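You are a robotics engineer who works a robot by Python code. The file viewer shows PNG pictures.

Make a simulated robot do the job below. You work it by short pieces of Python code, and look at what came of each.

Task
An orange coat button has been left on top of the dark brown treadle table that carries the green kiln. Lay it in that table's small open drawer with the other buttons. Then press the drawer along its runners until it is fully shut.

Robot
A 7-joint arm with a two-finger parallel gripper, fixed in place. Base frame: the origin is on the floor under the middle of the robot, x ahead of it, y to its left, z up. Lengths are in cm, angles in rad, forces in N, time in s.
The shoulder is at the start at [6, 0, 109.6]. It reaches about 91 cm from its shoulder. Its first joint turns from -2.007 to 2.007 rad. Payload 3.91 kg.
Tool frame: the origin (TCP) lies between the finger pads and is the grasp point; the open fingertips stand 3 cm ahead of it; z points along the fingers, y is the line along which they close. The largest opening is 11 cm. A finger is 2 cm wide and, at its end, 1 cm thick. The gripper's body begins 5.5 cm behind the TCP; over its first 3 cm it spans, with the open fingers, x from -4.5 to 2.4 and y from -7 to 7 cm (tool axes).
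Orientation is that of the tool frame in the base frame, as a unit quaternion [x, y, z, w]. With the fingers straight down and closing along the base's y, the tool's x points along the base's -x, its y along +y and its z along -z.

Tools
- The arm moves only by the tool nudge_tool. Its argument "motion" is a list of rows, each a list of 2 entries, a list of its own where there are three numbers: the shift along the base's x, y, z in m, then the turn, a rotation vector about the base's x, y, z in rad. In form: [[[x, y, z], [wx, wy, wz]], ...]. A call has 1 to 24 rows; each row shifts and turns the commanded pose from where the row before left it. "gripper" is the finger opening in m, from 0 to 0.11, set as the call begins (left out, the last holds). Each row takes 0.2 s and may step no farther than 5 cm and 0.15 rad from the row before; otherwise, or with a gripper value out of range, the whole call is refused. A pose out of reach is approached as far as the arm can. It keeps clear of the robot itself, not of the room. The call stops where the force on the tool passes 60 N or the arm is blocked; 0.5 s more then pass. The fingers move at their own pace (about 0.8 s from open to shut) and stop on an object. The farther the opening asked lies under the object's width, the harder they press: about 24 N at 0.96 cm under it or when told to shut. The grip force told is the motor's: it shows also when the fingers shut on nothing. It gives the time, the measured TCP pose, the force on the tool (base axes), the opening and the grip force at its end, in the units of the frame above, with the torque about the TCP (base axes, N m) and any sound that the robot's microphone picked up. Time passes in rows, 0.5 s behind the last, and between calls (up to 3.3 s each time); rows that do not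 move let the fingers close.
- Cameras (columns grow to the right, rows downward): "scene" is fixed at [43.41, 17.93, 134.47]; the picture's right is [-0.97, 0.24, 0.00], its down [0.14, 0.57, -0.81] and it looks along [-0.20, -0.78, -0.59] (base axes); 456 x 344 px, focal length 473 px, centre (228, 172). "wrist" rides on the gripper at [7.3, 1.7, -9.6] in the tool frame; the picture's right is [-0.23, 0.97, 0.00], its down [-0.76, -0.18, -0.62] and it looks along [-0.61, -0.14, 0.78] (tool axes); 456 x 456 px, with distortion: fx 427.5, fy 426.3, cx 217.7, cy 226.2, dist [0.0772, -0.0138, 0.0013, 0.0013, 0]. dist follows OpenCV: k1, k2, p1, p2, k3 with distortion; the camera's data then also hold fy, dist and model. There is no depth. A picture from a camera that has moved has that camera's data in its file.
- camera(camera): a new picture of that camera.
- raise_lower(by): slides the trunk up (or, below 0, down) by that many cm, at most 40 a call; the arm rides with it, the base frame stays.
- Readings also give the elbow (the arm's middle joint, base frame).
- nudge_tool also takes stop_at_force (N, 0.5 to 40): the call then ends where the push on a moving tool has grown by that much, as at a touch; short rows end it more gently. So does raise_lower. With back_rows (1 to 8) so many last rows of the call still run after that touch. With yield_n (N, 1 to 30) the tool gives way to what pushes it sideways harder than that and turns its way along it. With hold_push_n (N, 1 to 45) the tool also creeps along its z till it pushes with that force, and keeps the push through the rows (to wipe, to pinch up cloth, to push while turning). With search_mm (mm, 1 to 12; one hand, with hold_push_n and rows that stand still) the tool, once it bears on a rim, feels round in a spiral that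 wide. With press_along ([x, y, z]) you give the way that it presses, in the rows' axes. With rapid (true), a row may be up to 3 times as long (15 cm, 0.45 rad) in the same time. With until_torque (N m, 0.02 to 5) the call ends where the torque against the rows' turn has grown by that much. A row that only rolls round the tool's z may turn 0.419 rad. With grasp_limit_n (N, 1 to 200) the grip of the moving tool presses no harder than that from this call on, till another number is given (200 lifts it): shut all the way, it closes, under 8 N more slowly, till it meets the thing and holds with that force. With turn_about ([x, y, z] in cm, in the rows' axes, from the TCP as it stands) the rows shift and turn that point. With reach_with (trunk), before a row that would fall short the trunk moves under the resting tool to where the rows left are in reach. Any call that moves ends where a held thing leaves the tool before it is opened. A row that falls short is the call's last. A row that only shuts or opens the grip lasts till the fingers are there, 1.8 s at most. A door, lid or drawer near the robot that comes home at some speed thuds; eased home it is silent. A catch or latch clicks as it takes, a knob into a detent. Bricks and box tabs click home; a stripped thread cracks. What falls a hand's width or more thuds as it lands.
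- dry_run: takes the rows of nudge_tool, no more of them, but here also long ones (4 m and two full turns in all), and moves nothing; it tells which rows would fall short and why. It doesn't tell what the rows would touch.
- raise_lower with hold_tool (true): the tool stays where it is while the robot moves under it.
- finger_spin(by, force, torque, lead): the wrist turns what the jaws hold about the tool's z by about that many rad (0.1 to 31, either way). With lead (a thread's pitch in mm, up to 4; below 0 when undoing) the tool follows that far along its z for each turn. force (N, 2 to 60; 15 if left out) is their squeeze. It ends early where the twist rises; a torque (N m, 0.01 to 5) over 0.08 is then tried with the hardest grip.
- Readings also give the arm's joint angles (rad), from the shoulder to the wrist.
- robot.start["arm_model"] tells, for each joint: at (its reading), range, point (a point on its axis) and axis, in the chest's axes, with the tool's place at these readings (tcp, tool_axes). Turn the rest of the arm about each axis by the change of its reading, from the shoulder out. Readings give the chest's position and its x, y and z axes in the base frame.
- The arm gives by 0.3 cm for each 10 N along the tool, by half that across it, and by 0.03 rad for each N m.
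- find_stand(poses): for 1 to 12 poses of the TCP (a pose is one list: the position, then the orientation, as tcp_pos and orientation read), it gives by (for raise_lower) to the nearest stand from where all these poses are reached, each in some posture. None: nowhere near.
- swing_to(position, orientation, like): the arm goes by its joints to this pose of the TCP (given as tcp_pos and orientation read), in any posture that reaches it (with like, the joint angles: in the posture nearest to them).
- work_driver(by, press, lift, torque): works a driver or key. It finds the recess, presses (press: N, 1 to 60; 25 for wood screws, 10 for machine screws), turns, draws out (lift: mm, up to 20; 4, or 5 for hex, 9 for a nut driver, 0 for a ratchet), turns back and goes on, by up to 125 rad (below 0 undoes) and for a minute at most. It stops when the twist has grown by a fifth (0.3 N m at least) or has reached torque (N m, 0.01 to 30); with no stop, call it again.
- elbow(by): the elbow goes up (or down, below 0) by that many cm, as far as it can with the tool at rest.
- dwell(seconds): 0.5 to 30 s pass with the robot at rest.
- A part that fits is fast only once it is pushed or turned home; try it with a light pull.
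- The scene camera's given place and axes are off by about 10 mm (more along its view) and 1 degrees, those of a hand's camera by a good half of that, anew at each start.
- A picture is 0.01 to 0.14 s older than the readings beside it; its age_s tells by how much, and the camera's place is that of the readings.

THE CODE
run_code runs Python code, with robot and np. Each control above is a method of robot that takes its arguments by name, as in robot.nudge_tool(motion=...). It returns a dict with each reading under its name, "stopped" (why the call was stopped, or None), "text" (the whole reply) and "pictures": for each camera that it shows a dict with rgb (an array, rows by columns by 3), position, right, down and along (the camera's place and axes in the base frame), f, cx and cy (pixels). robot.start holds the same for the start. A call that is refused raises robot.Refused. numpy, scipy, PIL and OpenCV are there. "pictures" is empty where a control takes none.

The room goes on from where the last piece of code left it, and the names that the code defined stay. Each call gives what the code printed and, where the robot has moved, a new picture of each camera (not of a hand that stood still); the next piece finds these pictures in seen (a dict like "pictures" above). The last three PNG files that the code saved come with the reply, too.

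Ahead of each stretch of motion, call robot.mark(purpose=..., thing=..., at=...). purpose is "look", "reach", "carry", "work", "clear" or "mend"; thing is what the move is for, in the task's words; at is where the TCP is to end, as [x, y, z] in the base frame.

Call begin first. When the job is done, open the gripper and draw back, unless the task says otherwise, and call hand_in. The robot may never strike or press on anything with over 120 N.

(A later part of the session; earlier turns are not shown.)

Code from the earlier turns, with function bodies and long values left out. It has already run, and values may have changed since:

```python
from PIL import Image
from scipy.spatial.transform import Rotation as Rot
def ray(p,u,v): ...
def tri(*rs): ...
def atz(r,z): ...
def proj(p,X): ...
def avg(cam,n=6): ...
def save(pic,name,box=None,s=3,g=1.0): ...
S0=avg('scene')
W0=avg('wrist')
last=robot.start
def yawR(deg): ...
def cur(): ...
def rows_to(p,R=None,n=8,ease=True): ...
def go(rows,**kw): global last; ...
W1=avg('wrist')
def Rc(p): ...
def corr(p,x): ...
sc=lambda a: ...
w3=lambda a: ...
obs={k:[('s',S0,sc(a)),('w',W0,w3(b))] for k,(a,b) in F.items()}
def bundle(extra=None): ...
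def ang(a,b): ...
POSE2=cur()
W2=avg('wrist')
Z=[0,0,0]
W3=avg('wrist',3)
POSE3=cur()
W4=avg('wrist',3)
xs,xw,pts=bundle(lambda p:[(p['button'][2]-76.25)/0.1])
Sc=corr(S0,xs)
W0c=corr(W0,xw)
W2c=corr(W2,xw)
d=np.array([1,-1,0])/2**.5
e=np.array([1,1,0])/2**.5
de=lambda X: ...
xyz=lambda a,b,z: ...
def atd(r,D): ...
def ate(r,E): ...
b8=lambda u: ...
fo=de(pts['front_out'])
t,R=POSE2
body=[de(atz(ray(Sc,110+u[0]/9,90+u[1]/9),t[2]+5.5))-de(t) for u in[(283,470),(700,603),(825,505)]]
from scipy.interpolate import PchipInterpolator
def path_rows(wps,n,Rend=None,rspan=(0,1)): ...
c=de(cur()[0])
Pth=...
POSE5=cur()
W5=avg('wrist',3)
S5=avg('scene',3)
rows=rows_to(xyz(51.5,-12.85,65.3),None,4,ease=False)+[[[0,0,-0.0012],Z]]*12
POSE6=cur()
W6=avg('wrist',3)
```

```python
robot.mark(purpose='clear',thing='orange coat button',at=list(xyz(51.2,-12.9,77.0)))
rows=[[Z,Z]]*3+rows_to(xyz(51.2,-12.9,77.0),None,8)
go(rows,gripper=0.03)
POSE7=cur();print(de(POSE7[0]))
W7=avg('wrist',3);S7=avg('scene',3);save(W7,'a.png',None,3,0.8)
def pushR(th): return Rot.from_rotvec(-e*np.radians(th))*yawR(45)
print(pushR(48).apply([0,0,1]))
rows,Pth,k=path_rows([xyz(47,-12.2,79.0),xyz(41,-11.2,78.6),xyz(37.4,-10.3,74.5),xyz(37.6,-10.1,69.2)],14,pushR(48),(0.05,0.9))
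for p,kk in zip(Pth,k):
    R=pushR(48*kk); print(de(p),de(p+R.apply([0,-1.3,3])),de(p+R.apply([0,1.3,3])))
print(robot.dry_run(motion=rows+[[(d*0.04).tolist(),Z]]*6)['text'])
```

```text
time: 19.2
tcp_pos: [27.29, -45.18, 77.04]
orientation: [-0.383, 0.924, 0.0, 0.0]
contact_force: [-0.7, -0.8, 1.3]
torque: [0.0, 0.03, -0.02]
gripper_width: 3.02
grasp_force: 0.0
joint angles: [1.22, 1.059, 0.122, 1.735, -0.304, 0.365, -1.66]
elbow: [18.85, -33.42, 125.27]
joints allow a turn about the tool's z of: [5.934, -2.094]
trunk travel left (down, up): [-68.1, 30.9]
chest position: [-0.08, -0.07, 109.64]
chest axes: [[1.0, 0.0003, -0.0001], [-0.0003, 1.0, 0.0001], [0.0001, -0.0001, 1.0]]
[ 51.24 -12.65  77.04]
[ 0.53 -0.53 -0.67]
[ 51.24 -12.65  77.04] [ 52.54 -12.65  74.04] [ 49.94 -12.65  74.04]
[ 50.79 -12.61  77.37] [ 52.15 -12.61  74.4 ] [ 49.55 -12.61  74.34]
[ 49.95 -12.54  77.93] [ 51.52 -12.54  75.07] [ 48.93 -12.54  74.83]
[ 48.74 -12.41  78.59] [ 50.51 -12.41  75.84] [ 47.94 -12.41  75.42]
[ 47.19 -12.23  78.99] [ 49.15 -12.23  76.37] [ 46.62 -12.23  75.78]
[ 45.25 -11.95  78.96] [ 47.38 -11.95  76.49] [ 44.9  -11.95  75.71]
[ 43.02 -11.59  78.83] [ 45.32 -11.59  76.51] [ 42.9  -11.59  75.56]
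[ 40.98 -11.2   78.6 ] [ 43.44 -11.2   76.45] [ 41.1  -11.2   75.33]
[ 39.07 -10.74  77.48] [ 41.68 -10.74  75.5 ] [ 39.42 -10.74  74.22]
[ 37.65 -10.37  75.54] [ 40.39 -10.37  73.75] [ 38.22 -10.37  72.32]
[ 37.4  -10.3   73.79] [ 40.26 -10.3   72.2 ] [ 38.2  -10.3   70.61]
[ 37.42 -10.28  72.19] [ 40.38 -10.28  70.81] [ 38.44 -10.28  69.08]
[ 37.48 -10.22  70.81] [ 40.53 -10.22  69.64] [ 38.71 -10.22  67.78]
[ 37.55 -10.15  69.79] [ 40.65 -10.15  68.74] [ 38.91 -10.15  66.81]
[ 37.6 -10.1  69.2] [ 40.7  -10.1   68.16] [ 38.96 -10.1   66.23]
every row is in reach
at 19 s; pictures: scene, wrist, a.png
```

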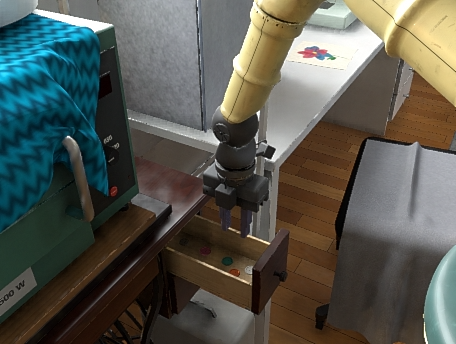

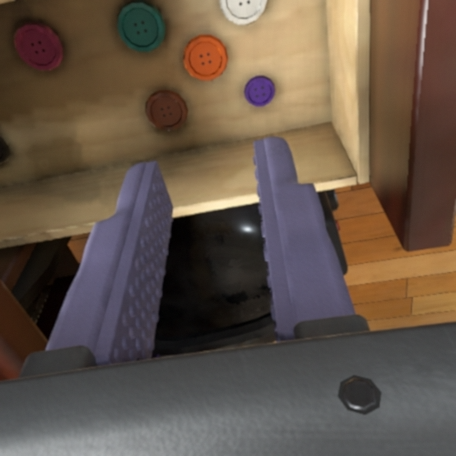

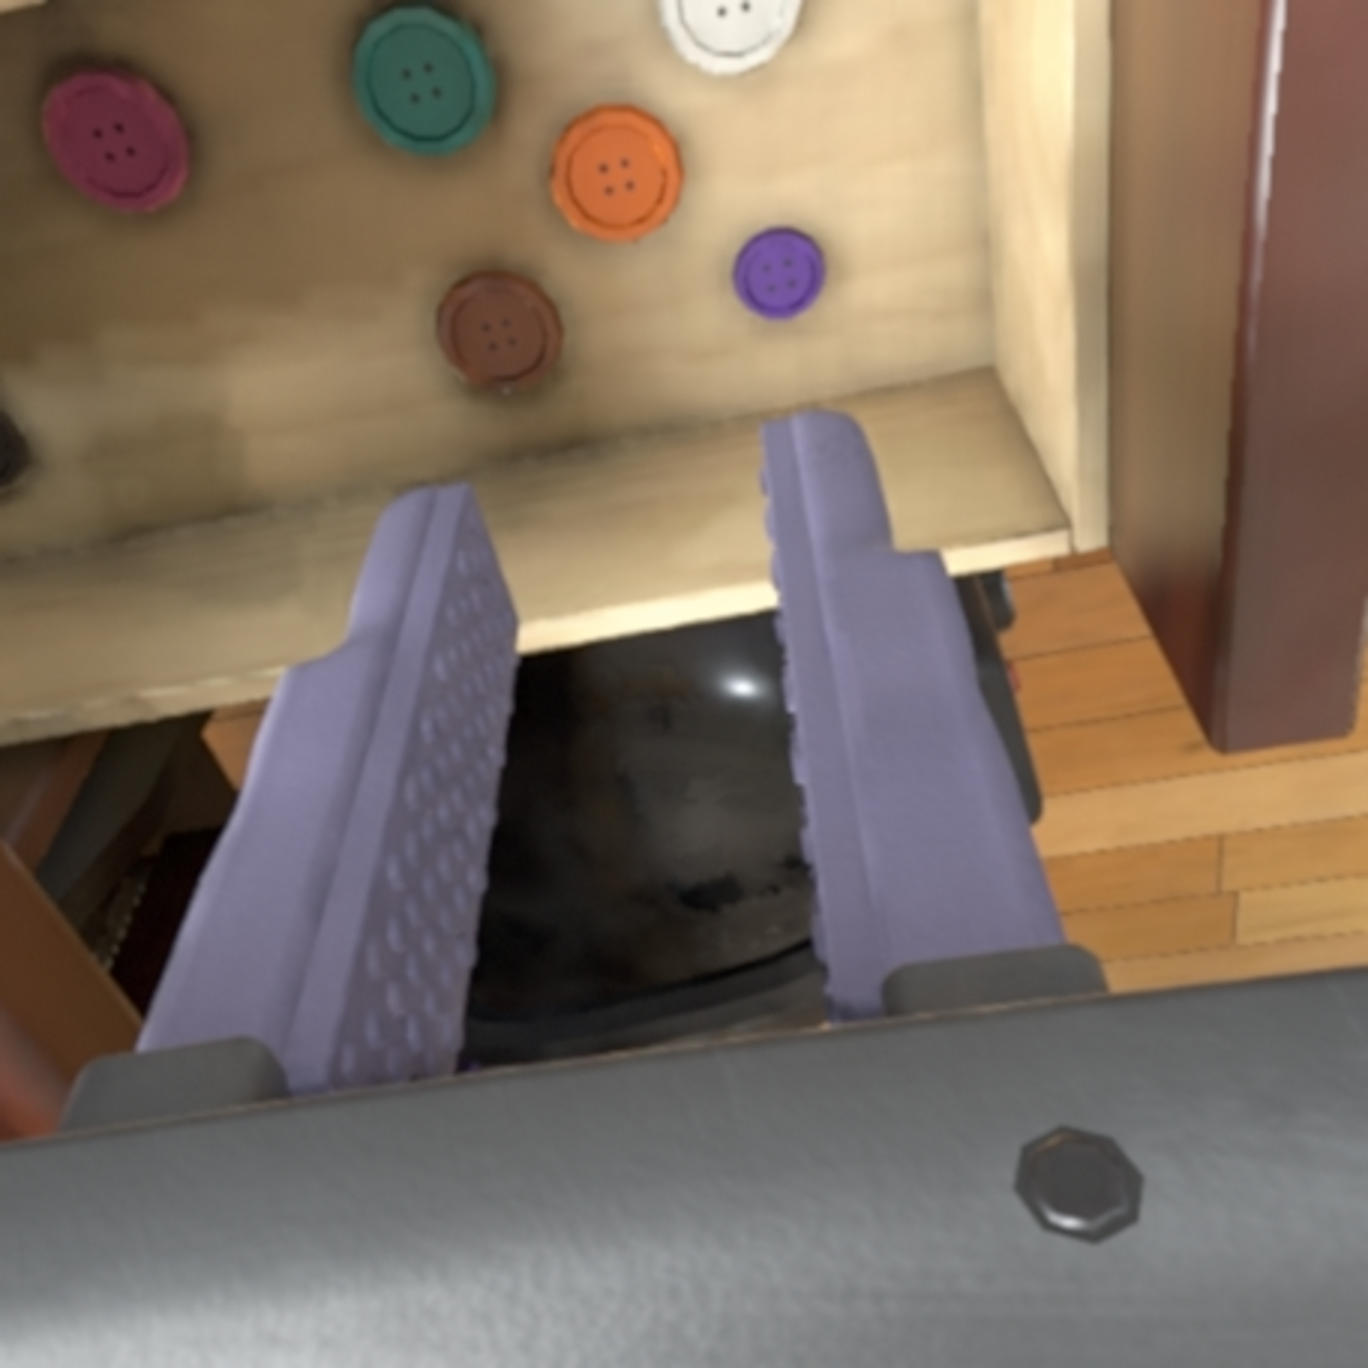

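```python
AM=robot.start['arm_model']; lim=np.array(AM['range'])
def fk(q):
    R=Rot.identity(); t=np.zeros(3); ax=[];ps=[]
    for i in range(7):
        a=np.array(AM['axis'][i]);p=np.array(AM['point'][i])
        ax.append(R.apply(a));ps.append(R.apply(p)+t)
        Ri=Rot.from_rotvec(a*(q[i]-AM['at'][i])); t=t+R.apply(p-Ri.apply(p)); R=R*Ri
    c=np.array(last['chest position'])
    return R.apply(AM['tcp'])+t+c, R*Rot.from_matrix(np.array(AM['tool_axes']).T),np.array(ax),np.array(ps)+c
def sim(rows):
    q=np.array(last['joint angles'],float); p,R,_,_=fk(q)
    for r in rows:
        for _ in range(10):
            p=p+np.array(r[0])*10; R=Rot.from_rotvec(np.array(r[1])/10)*R
            for it in range(3):
                pp,RR,ax,ps=fk(q); J=np.vstack([np.cross(ax,pp-ps).T/30,ax.T])
                er=np.r_[(p-pp)/30,(R*RR.inv()).as_rotvec()]
                q=np.clip(q+J.T@np.linalg.solve(J@J.T+1e-5*np.eye(6),er),lim[:,0],lim[:,1])
        print(q,'elbow',ps[3],'wrist',ps[5],round(np.linalg.norm(er),3))
rows,Pth,k=path_rows([xyz(47,-12.2,79.0),xyz(41,-11.2,78.6),xyz(37.0,-10.2,74.5),xyz(37.0,-9.9,69.2)],14,pushR(48),(0.05,0.9))
sim(rows+[[(d*0.04).tolist(),Z]]*6)
print(robot.dry_run(motion=rows+[[(d*0.04).tolist(),Z]]*6))
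```

```text
[ 1.23  1.04  0.12  1.77 -0.31  0.32 -1.66] elbow [ 18.32 -33.23 126.07] wrist [ 26.4  -44.63  97.97] 0.0
[ 1.24  1.01  0.11  1.86 -0.32  0.2  -1.66] elbow [ 17.64 -32.86 127.29] wrist [ 24.84 -42.96  98.46] 0.0
[ 1.25  0.97  0.1   1.96 -0.33  0.07 -1.66] elbow [ 16.94 -32.42 128.5 ] wrist [ 23.05 -40.99  98.94] 0.0
[ 1.27  0.95  0.09  2.06 -0.33 -0.08 -1.67] elbow [ 16.35 -32.11 129.35] wrist [ 21.07 -38.74  99.05] 0.0
[ 1.28  0.94  0.06  2.17 -0.34 -0.25 -1.69] elbow [ 15.89 -32.1  129.6 ] wrist [ 18.9  -36.17  98.63] 0.0
[ 1.29  0.95  0.04  2.28 -0.34 -0.44 -1.72] elbow [ 15.37 -32.41 129.35] wrist [ 16.61 -33.36  98.01] 0.0
[ 1.31  0.97  0.02  2.37 -0.35 -0.62 -1.76] elbow [ 14.73 -33.11 128.47] wrist [ 14.5  -30.69  97.19] 0.0
[ 1.34  1.04 -0.    2.43 -0.36 -0.82 -1.81] elbow [ 14.07 -34.54 126.05] wrist [ 12.5  -28.03  95.39] 0.0
[ 1.37  1.15 -0.01  2.46 -0.38 -1.01 -1.86] elbow [ 13.25 -36.27 122.25] wrist [ 10.83 -25.81  92.77] 0.0
[ 1.4   1.24 -0.01  2.45 -0.41 -1.15 -1.9 ] elbow [ 12.41 -37.47 118.72] wrist [  9.85 -24.61  90.21] 0.0
[ 1.42  1.33 -0.01  2.42 -0.44 -1.26 -1.93] elbow [ 11.51 -38.26 115.39] wrist [  9.08 -23.73  87.69] 0.0
[ 1.45  1.41 -0.01  2.39 -0.48 -1.36 -1.96] elbow [ 10.59 -38.72 112.33] wrist [  8.4  -22.94  85.29] 0.0
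[ 1.46  1.46 -0.01  2.36 -0.5  -1.41 -1.97] elbow [ 10.08 -38.87 110.31] wrist [  8.06 -22.51  83.61] 0.0
[ 1.46  1.47 -0.01  2.34 -0.5  -1.41 -1.97] elbow [ 10.13 -38.87 109.71] wrist [  8.12 -22.5   83.01] 0.0
[ 1.42  1.43  0.04  2.27 -0.44 -1.3  -1.93] elbow [ 11.98 -38.58 111.44] wrist [ 10.94 -25.33  83.01] 0.0
[ 1.38  1.4   0.07  2.18 -0.39 -1.19 -1.89] elbow [ 13.62 -38.2  112.74] wrist [ 13.77 -28.16  83.01] 0.0
[ 1.34  1.37  0.1   2.09 -0.36 -1.08 -1.85] elbow [ 15.07 -37.8  113.6 ] wrist [ 16.6  -30.99  83.01] 0.0
[ 1.31  1.36  0.13  1.98 -0.33 -0.97 -1.82] elbow [ 16.38 -37.41 114.03] wrist [ 19.43 -33.82  83.01] 0.0
[ 1.28  1.36  0.15  1.87 -0.31 -0.86 -1.79] elbow [ 17.59 -37.05 114.04] wrist [ 22.26 -36.65  83.01] 0.0
[ 1.25  1.37  0.17  1.74 -0.3  -0.75 -1.77] elbow [ 18.71 -36.73 113.61] wrist [ 25.09 -39.47  83.01] 0.0
{'stopped': None, 'text': 'every row is in reach', 'every row is in reach': '', 'pictures': {}}
at 19 s; pictures: scene, wrist
```

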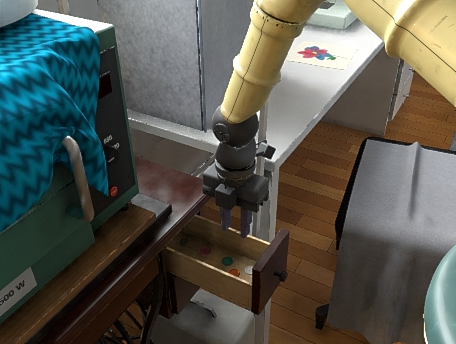

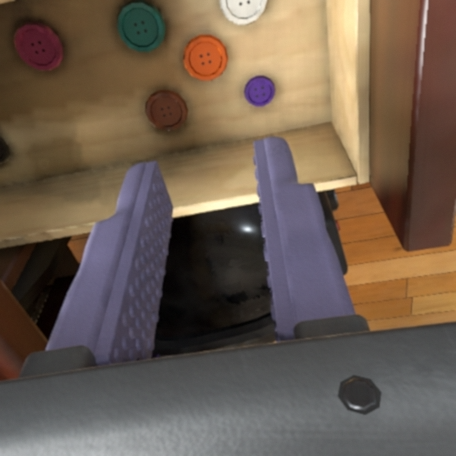

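```python
rows,Pth,k=path_rows([xyz(47,-12.2,79.0),xyz(41,-11.2,78.6),xyz(37.4,-10.2,74.5),xyz(37.4,-9.9,69.0)],15,pushR(45),(0.05,0.9))
robot.mark(purpose='reach',thing='small open drawer',at=list(xyz(37.4,-9.9,69.0)))
go(rows,gripper=0.0)
POSE8=cur();print(de(POSE8[0]),POSE8[1].apply([0,0,1]))
W8=avg('wrist',3);S8=avg('scene',3);save(W8,'a.png',None,3,0.7);save(S8,'b.png',(140,170,380,344),5,0.7)
```

```text
time: 22.7
tcp_pos: [19.19, -33.58, 68.89]
orientation: [-0.352, 0.854, -0.355, 0.146]
contact_force: [0.2, 0.0, 0.4]
torque: [-0.01, -0.01, 0.0]
gripper_width: 0.01
grasp_force: 14.5
joint angles: [1.438, 1.449, -0.005, 2.332, -0.461, -1.339, -1.95]
elbow: [11.31, -38.9, 110.77]
joints allow a turn about the tool's z of: [5.585, -2.443]
trunk travel left (down, up): [-68.1, 30.9]
chest position: [-0.07, -0.06, 109.67]
chest axes: [[1.0, -0.0001, 0.0], [0.0001, 1.0, 0.0], [0.0, 0.0, 1.0]]
[ 37.31 -10.18  68.89] [ 0.5  -0.5  -0.71]
at 23 s; pictures: scene, wrist, a.png, b.png
```

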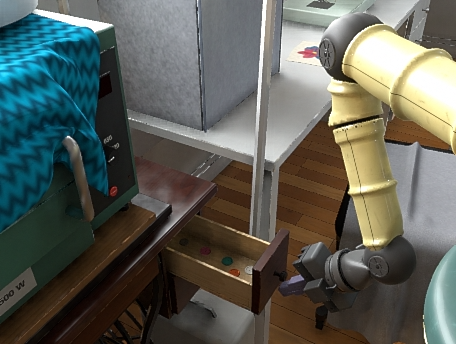

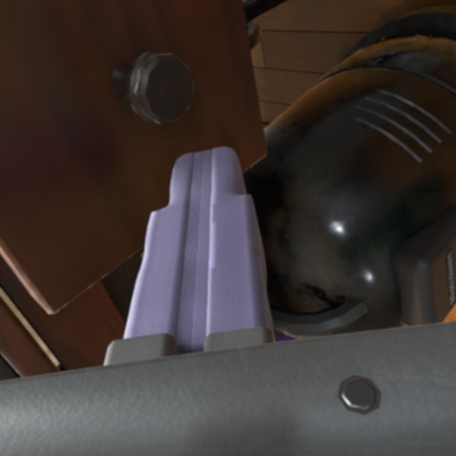

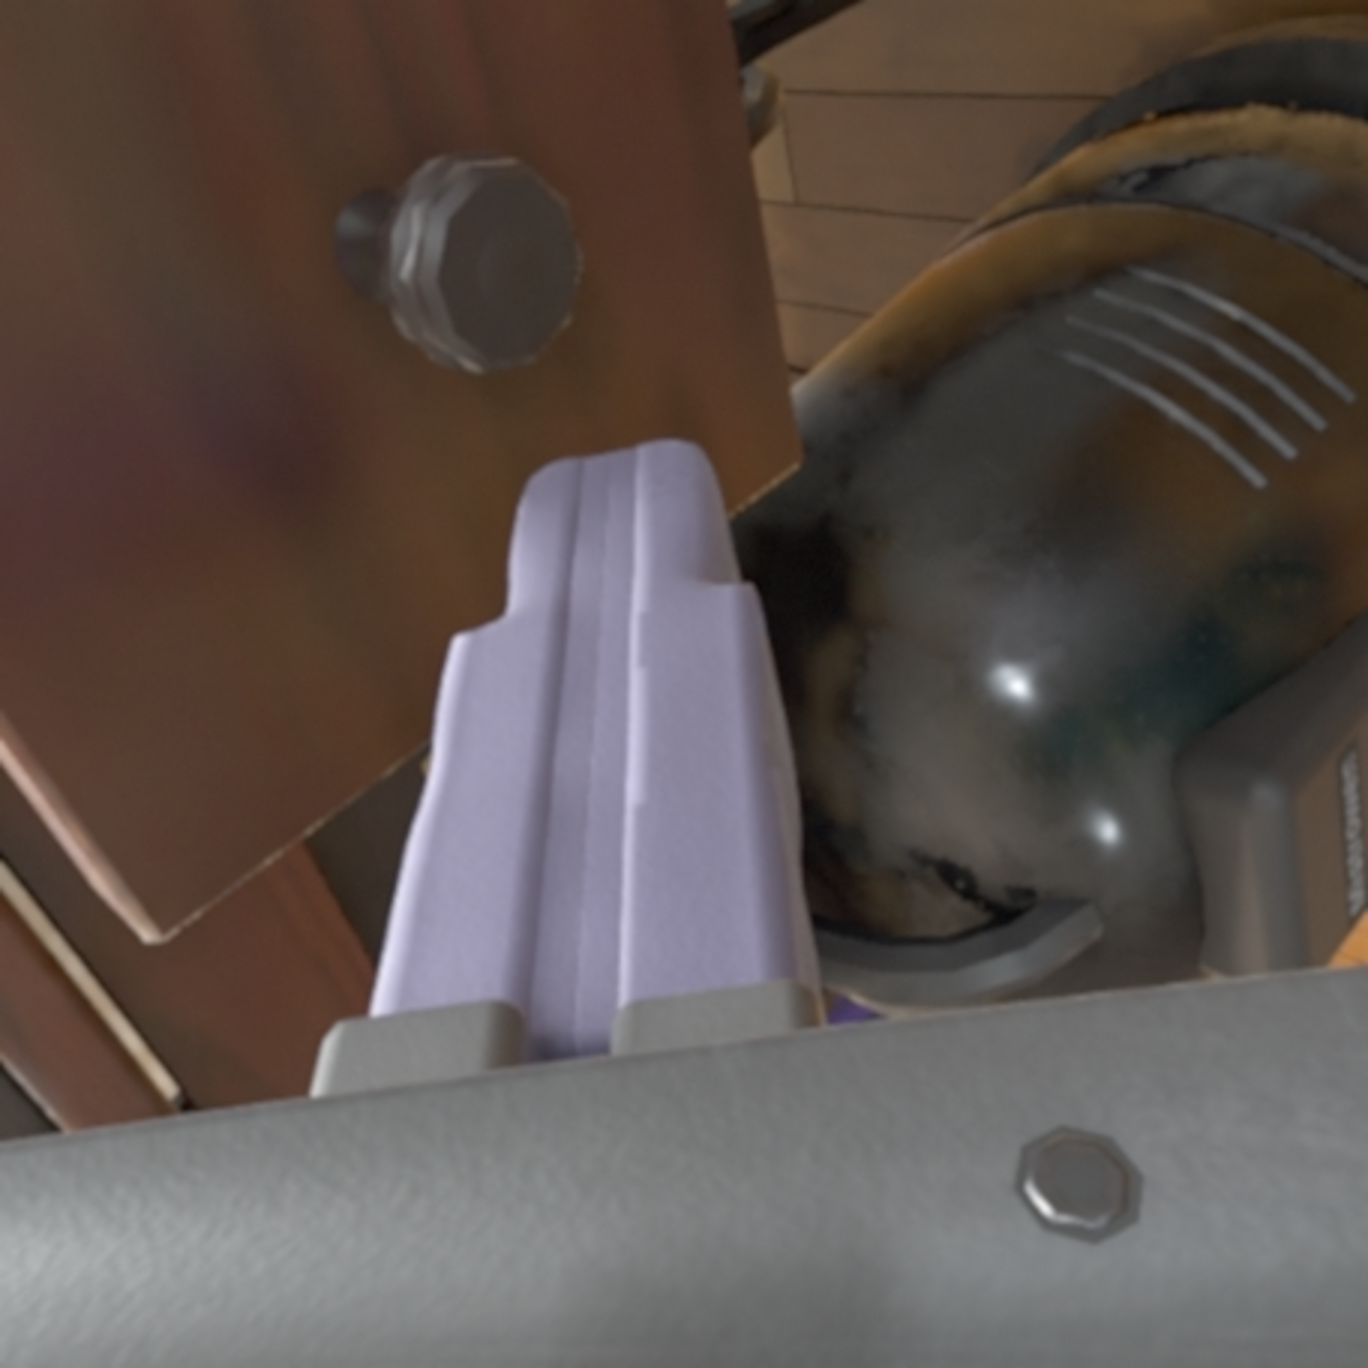

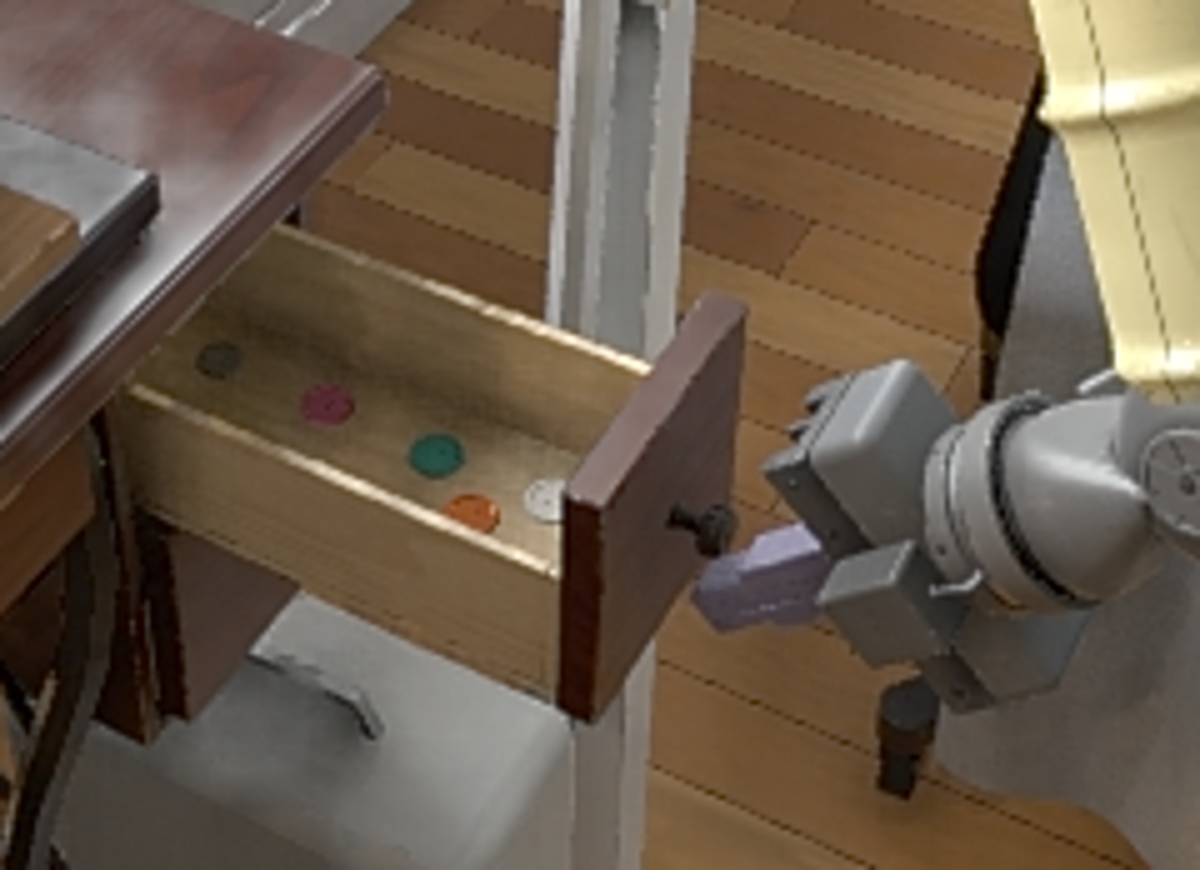

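```python
W8c=corr(W8,xw)
print('corners',[de(atd(ray(W8c,*w3(u)),42.7)) for u in[(160,938),(800,465),(372,243)]])
kn=[de(atd(ray(W8c,*w3(u)),40.5)) for u in[(500,262),(490,374)]]; print('knob',kn)
assert kn[1][1]<-11.5
robot.mark(purpose='work',thing='small open drawer',at=list(xyz(59.9,-10.1,68.9)))
steps=[0.9]*22+[0.5]
go([[(d*s/100).tolist(),Z] for s in steps],stop_at_force=18)
POSE9=cur();print(de(POSE9[0]))
W9=avg('wrist',3);S9=avg('scene',3);save(W9,'a.png',None,3,0.6);save(S9,'b.png',(120,170,300,344),6,0.6)
```

```text
corners [array([42.7 , -6.84, 72.69]), array([42.7, -6.8, 60.8]), array([ 42.7 , -12.98,  66.8 ])]
knob [array([ 40.5 , -12.98,  66.68]), array([ 40.5 , -12.  ,  67.21])]
time: 31.3
tcp_pos: [33.84, -47.96, 68.96]
orientation: [-0.354, 0.854, -0.354, 0.146]
contact_force: [-0.8, 0.2, -0.8]
torque: [0.0, 0.02, -0.05]
gripper_width: 0.01
grasp_force: 14.6
joint angles: [1.253, 1.351, 0.141, 1.826, -0.291, -0.768, -1.772]
elbow: [18.39, -36.28, 114.26]
joints allow a turn about the tool's z of: [6.283, -2.793]
trunk travel left (down, up): [-68.1, 30.9]
chest position: [-0.07, -0.06, 109.49]
chest axes: [[1.0, -0.0017, 0.0], [0.0017, 1.0, 0.0], [0.0, 0.0, 1.0]]
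[57.84 -9.98 68.96]
at 31 s; pictures: scene, wrist, a.png, b.png
```

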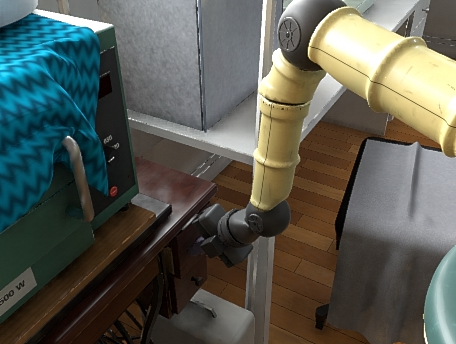

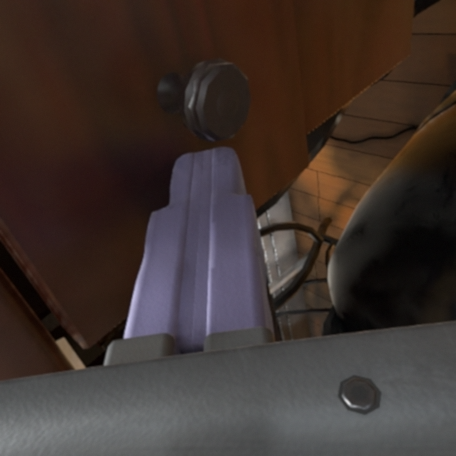

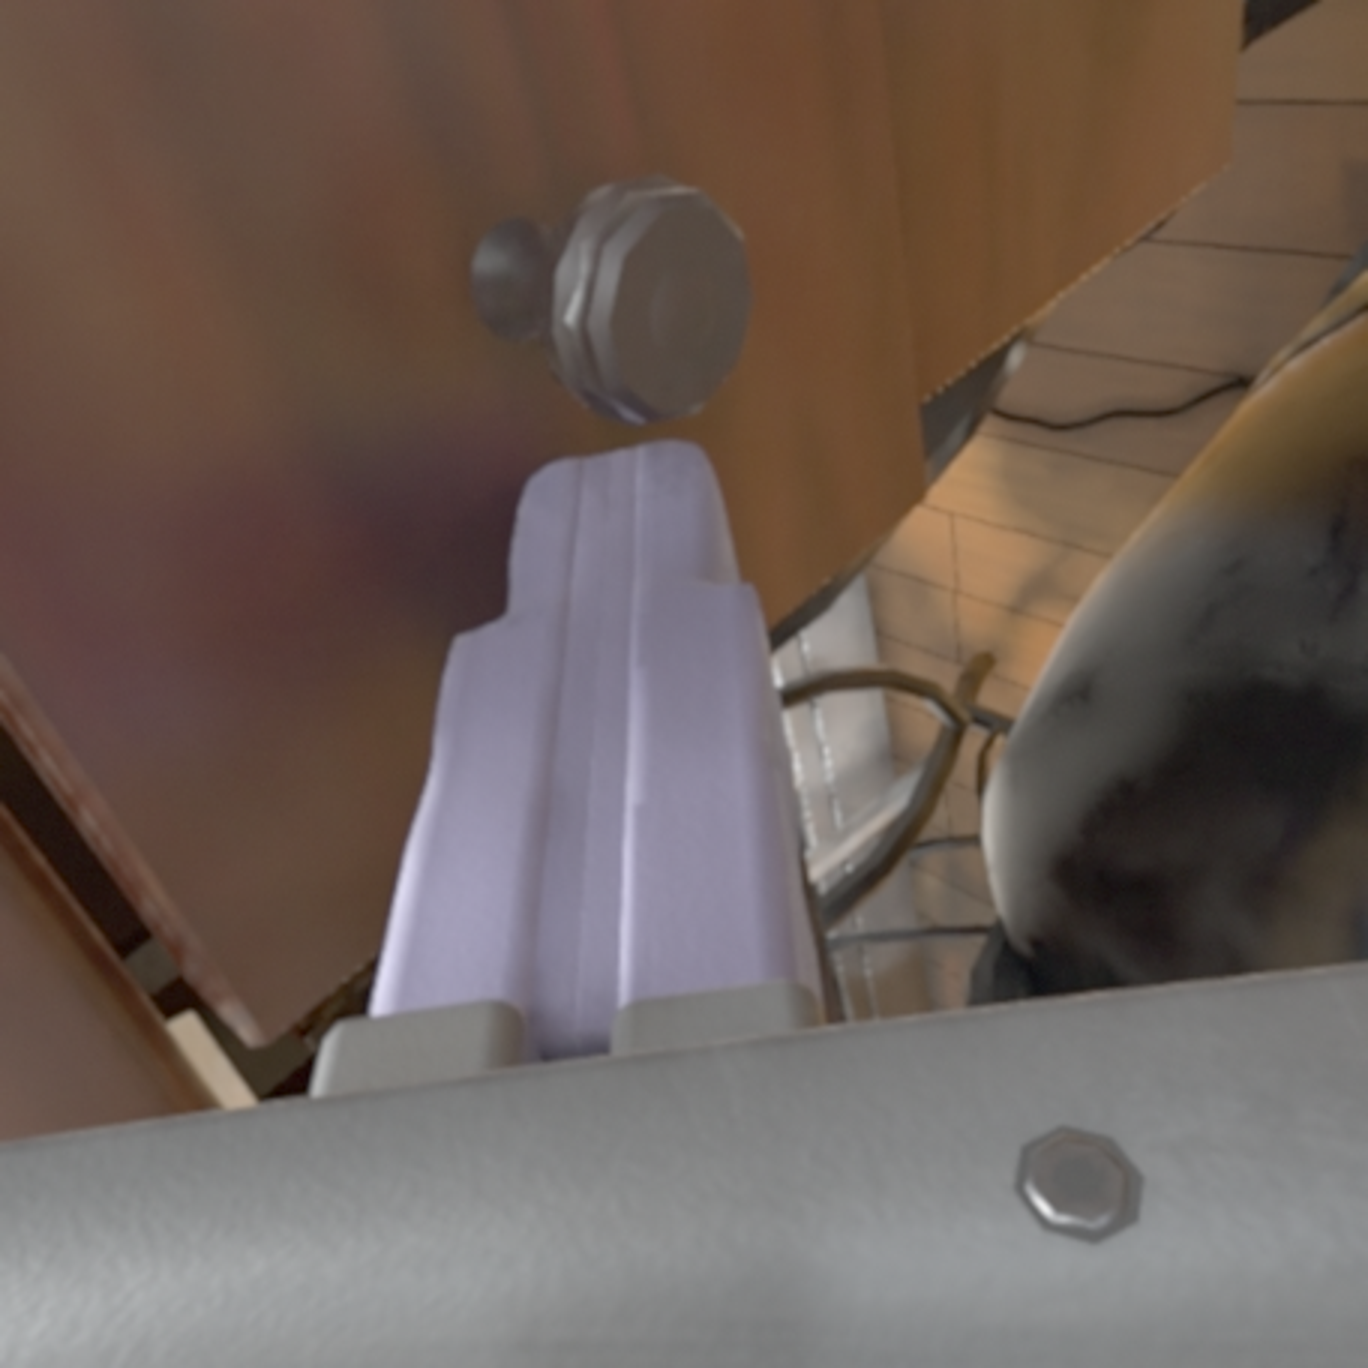

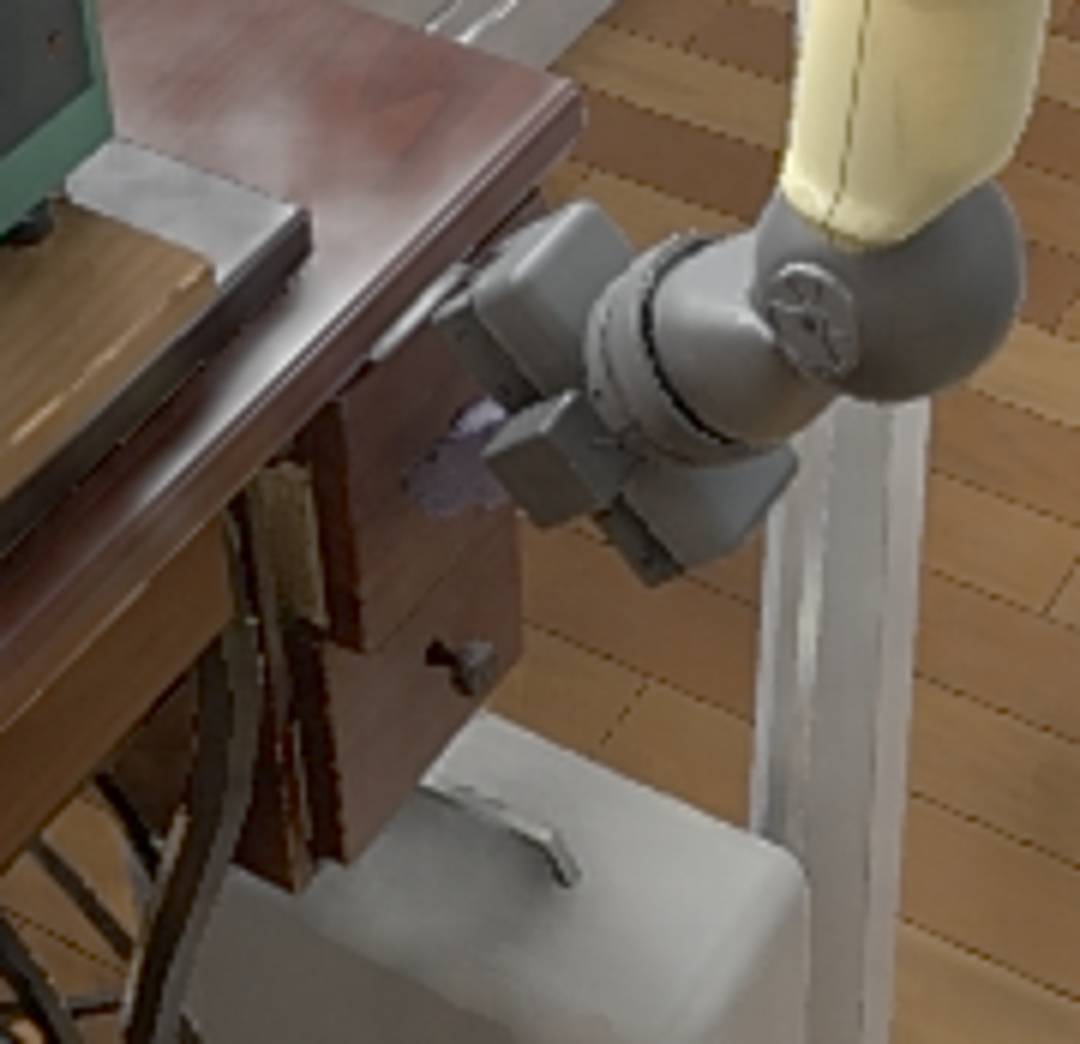

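```python
robot.mark(purpose='work',thing='small open drawer',at=list(xyz(59.9,-10.0,68.9)))
go([[(d*s/100).tolist(),Z] for s in [0.35]*3+[0.15]*13],stop_at_force=9)
POSE10=cur();print(de(POSE10[0]))
W10=avg('wrist',3);S10=avg('scene',4);save(W10,'a.png',None,3,0.6);save(S10,'b.png',(120,170,300,344),6,0.6)
```

```text
time: 34.5
tcp_pos: [35.19, -49.42, 68.85]
orientation: [-0.353, 0.855, -0.351, 0.145]
contact_force: [-1.2, 2.9, 1.4]
torque: [0.0, 0.03, 0.0]
gripper_width: 0.01
grasp_force: 15.2
joint angles: [1.234, 1.354, 0.141, 1.761, -0.286, -0.705, -1.747]
elbow: [19.67, -36.43, 114.35]
joints allow a turn about the tool's z of: [6.283, -2.967]
trunk travel left (down, up): [-68.1, 30.9]
chest position: [-0.03, -0.04, 109.49]
chest axes: [[1.0, 0.0001, 0.0], [-0.0001, 1.0, -0.0001], [0.0, 0.0001, 1.0]]
stopped in row 13: the force on the tool changed by as much as was asked; the commanded pose now lies on the row's line, as far along as the tool got
[ 59.83 -10.06  68.85]
at 34 s; pictures: scene, wrist, a.png, b.png
```

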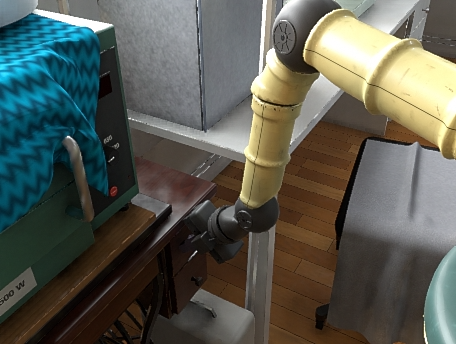

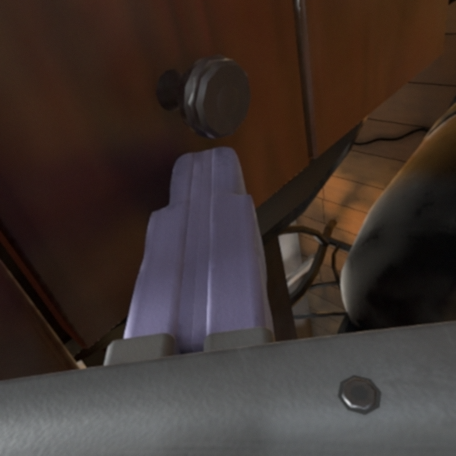

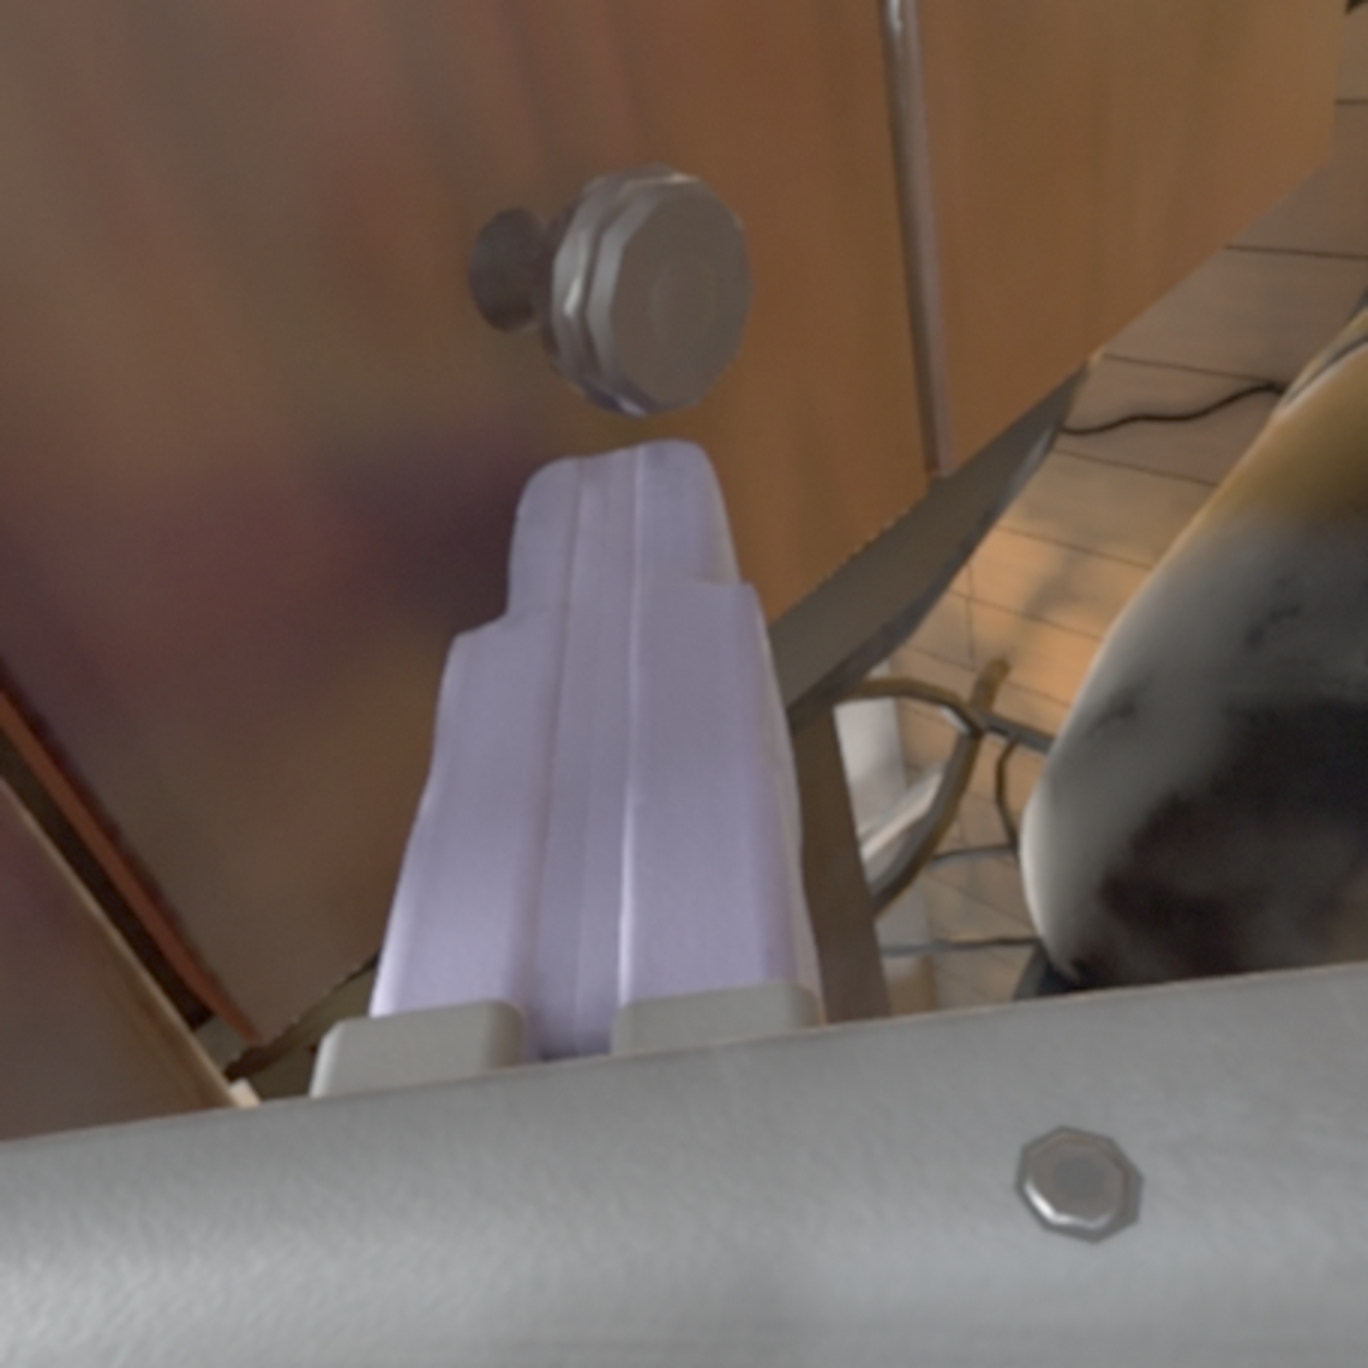

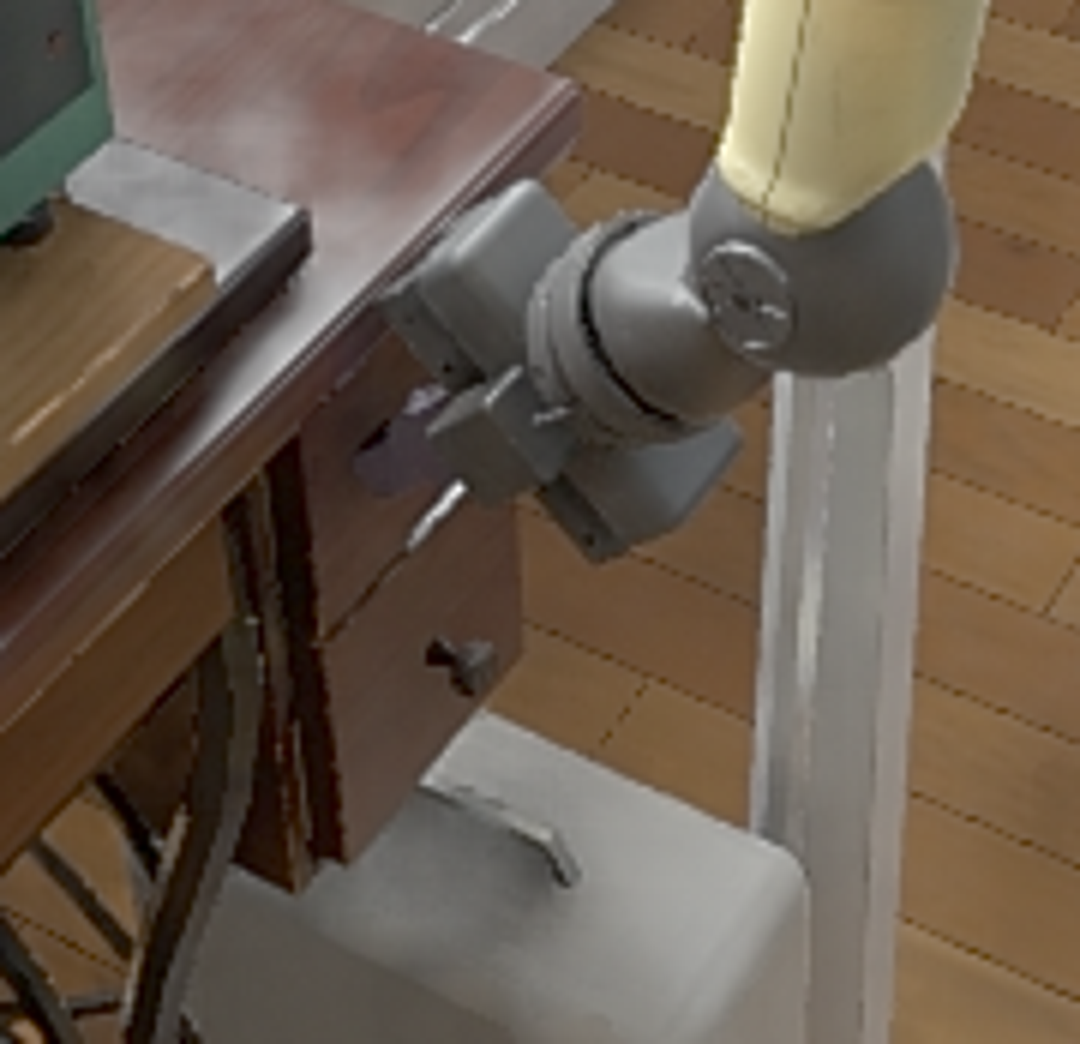

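```python
robot.mark(purpose='clear',thing='small drawer',at=list(xyz(46.5,-10.5,77)))
go(rows_to(xyz(53.5,-10.1,71.5),None,4,ease=False))
go(rows_to(xyz(46.5,-10.5,77),None,6,ease=False),gripper=0.11,grasp_limit_n=200)
S11=avg('scene',5);save(S11,'b.png',(120,170,300,344),6,0.6)
Image.fromarray(np.hstack([S0['rgb'],S11['rgb']]).astype(np.uint8)).resize((1824,688),Image.BICUBIC).save('a.png')
```

```text
time: 35.8
tcp_pos: [30.67, -44.97, 71.47]
orientation: [-0.353, 0.853, -0.357, 0.145]
contact_force: [-0.2, -0.4, 0.1]
torque: [0.0, 0.02, 0.01]
gripper_width: 0.01
grasp_force: 15.3
joint angles: [1.285, 1.283, 0.119, 2.009, -0.305, -0.887, -1.792]
elbow: [17.29, -36.5, 116.99]
joints allow a turn about the tool's z of: [6.109, -2.793]
trunk travel left (down, up): [-68.1, 30.9]
chest position: [-0.01, -0.05, 109.58]
chest axes: [[1.0, 0.0003, -0.0004], [-0.0003, 1.0, 0.0], [0.0004, 0.0, 1.0]]
time: 37.5
tcp_pos: [25.53, -40.32, 77.1]
orientation: [-0.353, 0.853, -0.357, 0.144]
contact_force: [-0.3, -0.1, 0.7]
torque: [-0.01, -0.01, 0.01]
gripper_width: 10.96
grasp_force: 0.0
joint angles: [1.354, 1.143, 0.089, 2.302, -0.356, -1.03, -1.831]
elbow: [14.38, -35.75, 121.89]
joints allow a turn about the tool's z of: [5.76, -2.793]
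trunk travel left (down, up): [-68.1, 30.9]
chest position: [0.01, 0.04, 109.64]
chest axes: [[1.0, -0.0014, -0.0001], [0.0014, 1.0, 0.0001], [0.0001, -0.0001, 1.0]]
at 37 s; pictures: scene, wrist, b.png, a.png
```

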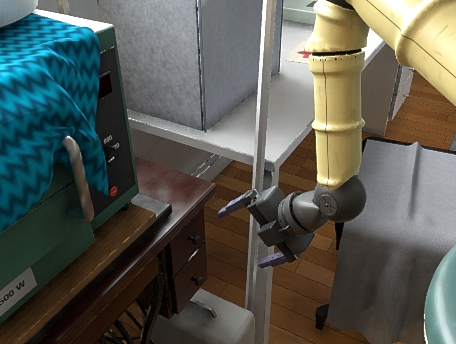

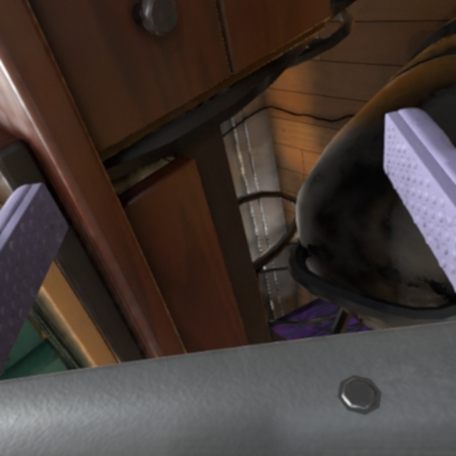

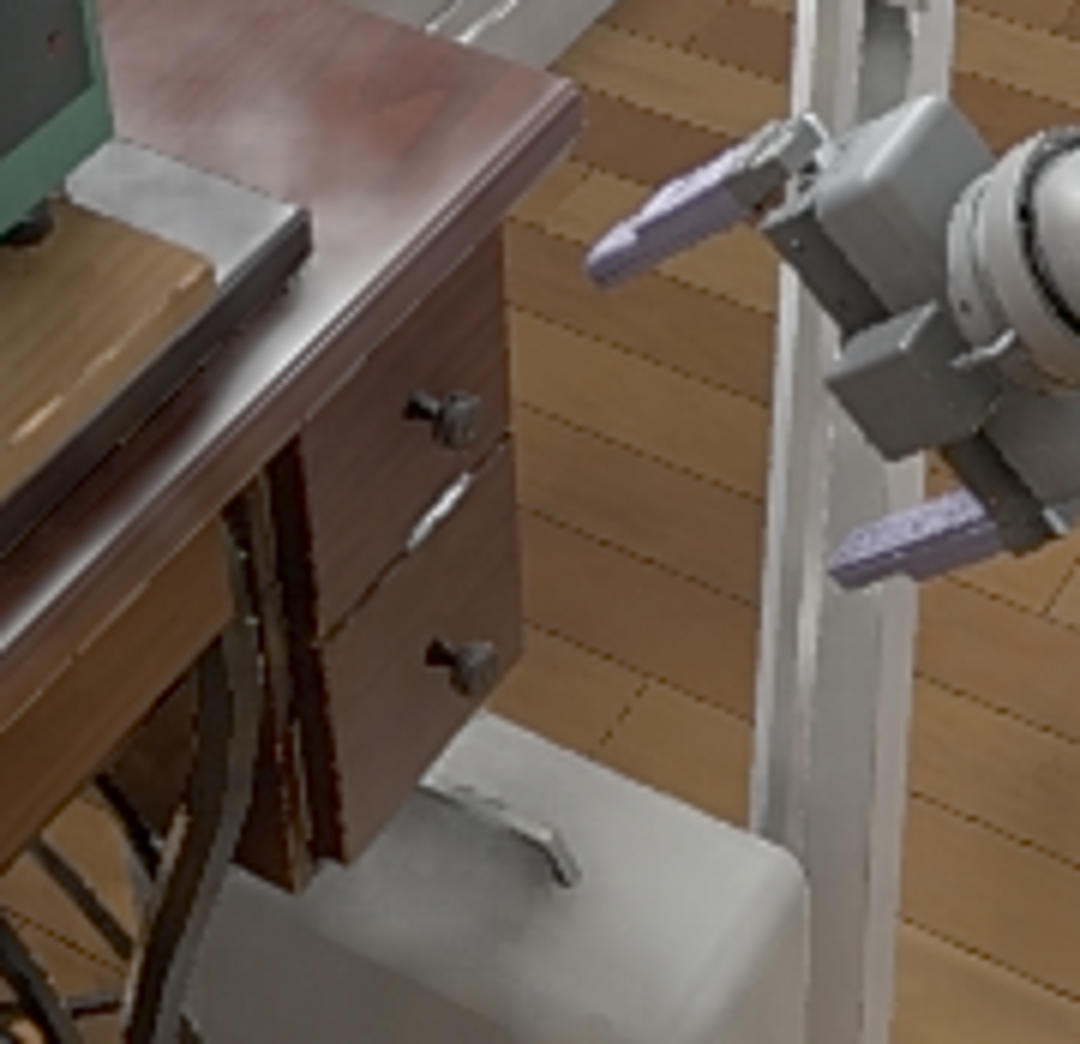

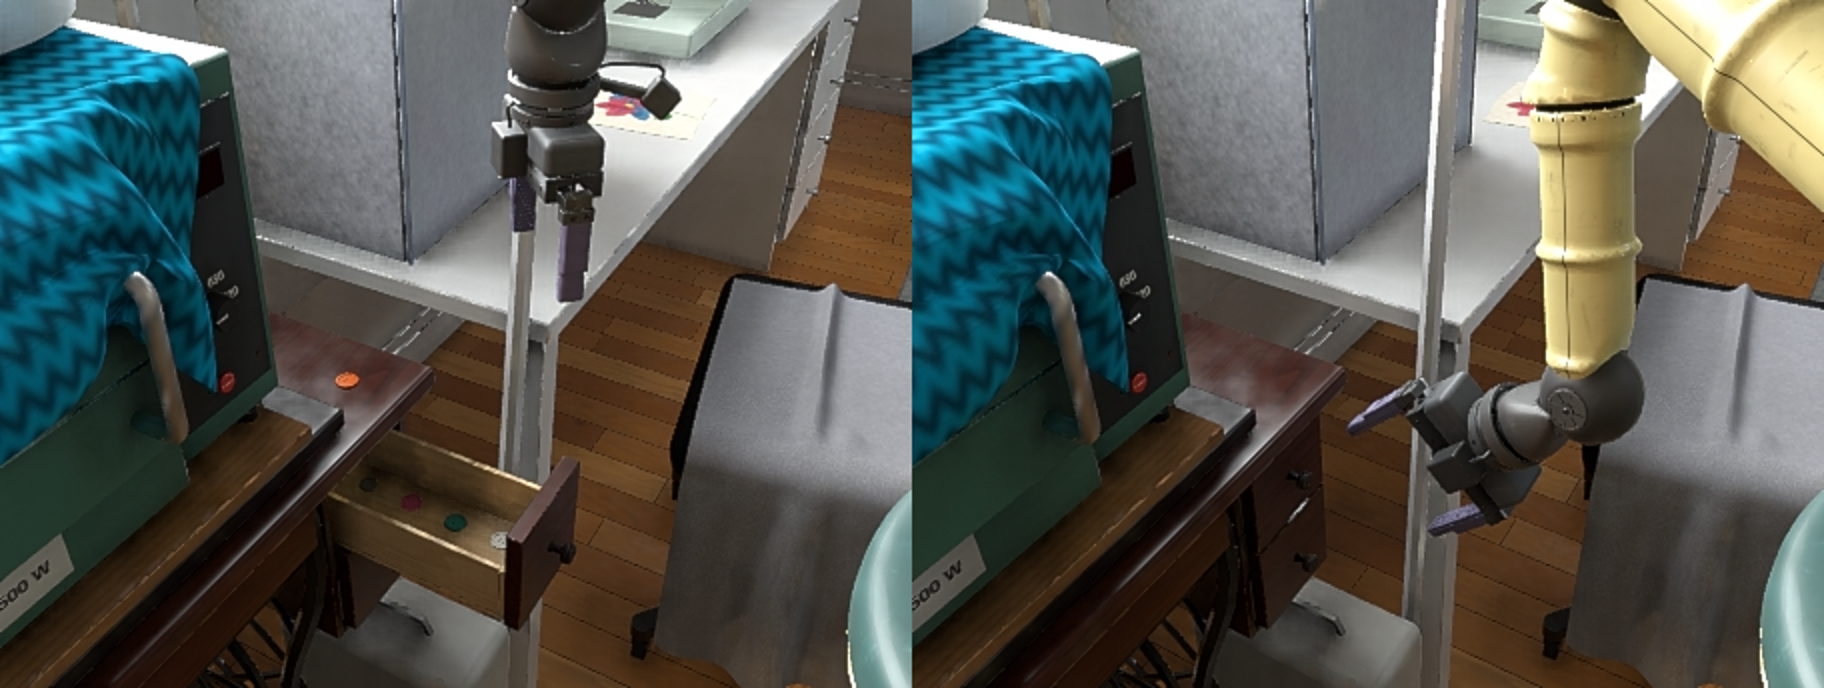

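Request:
hand_in()

```text
Handed in.
```

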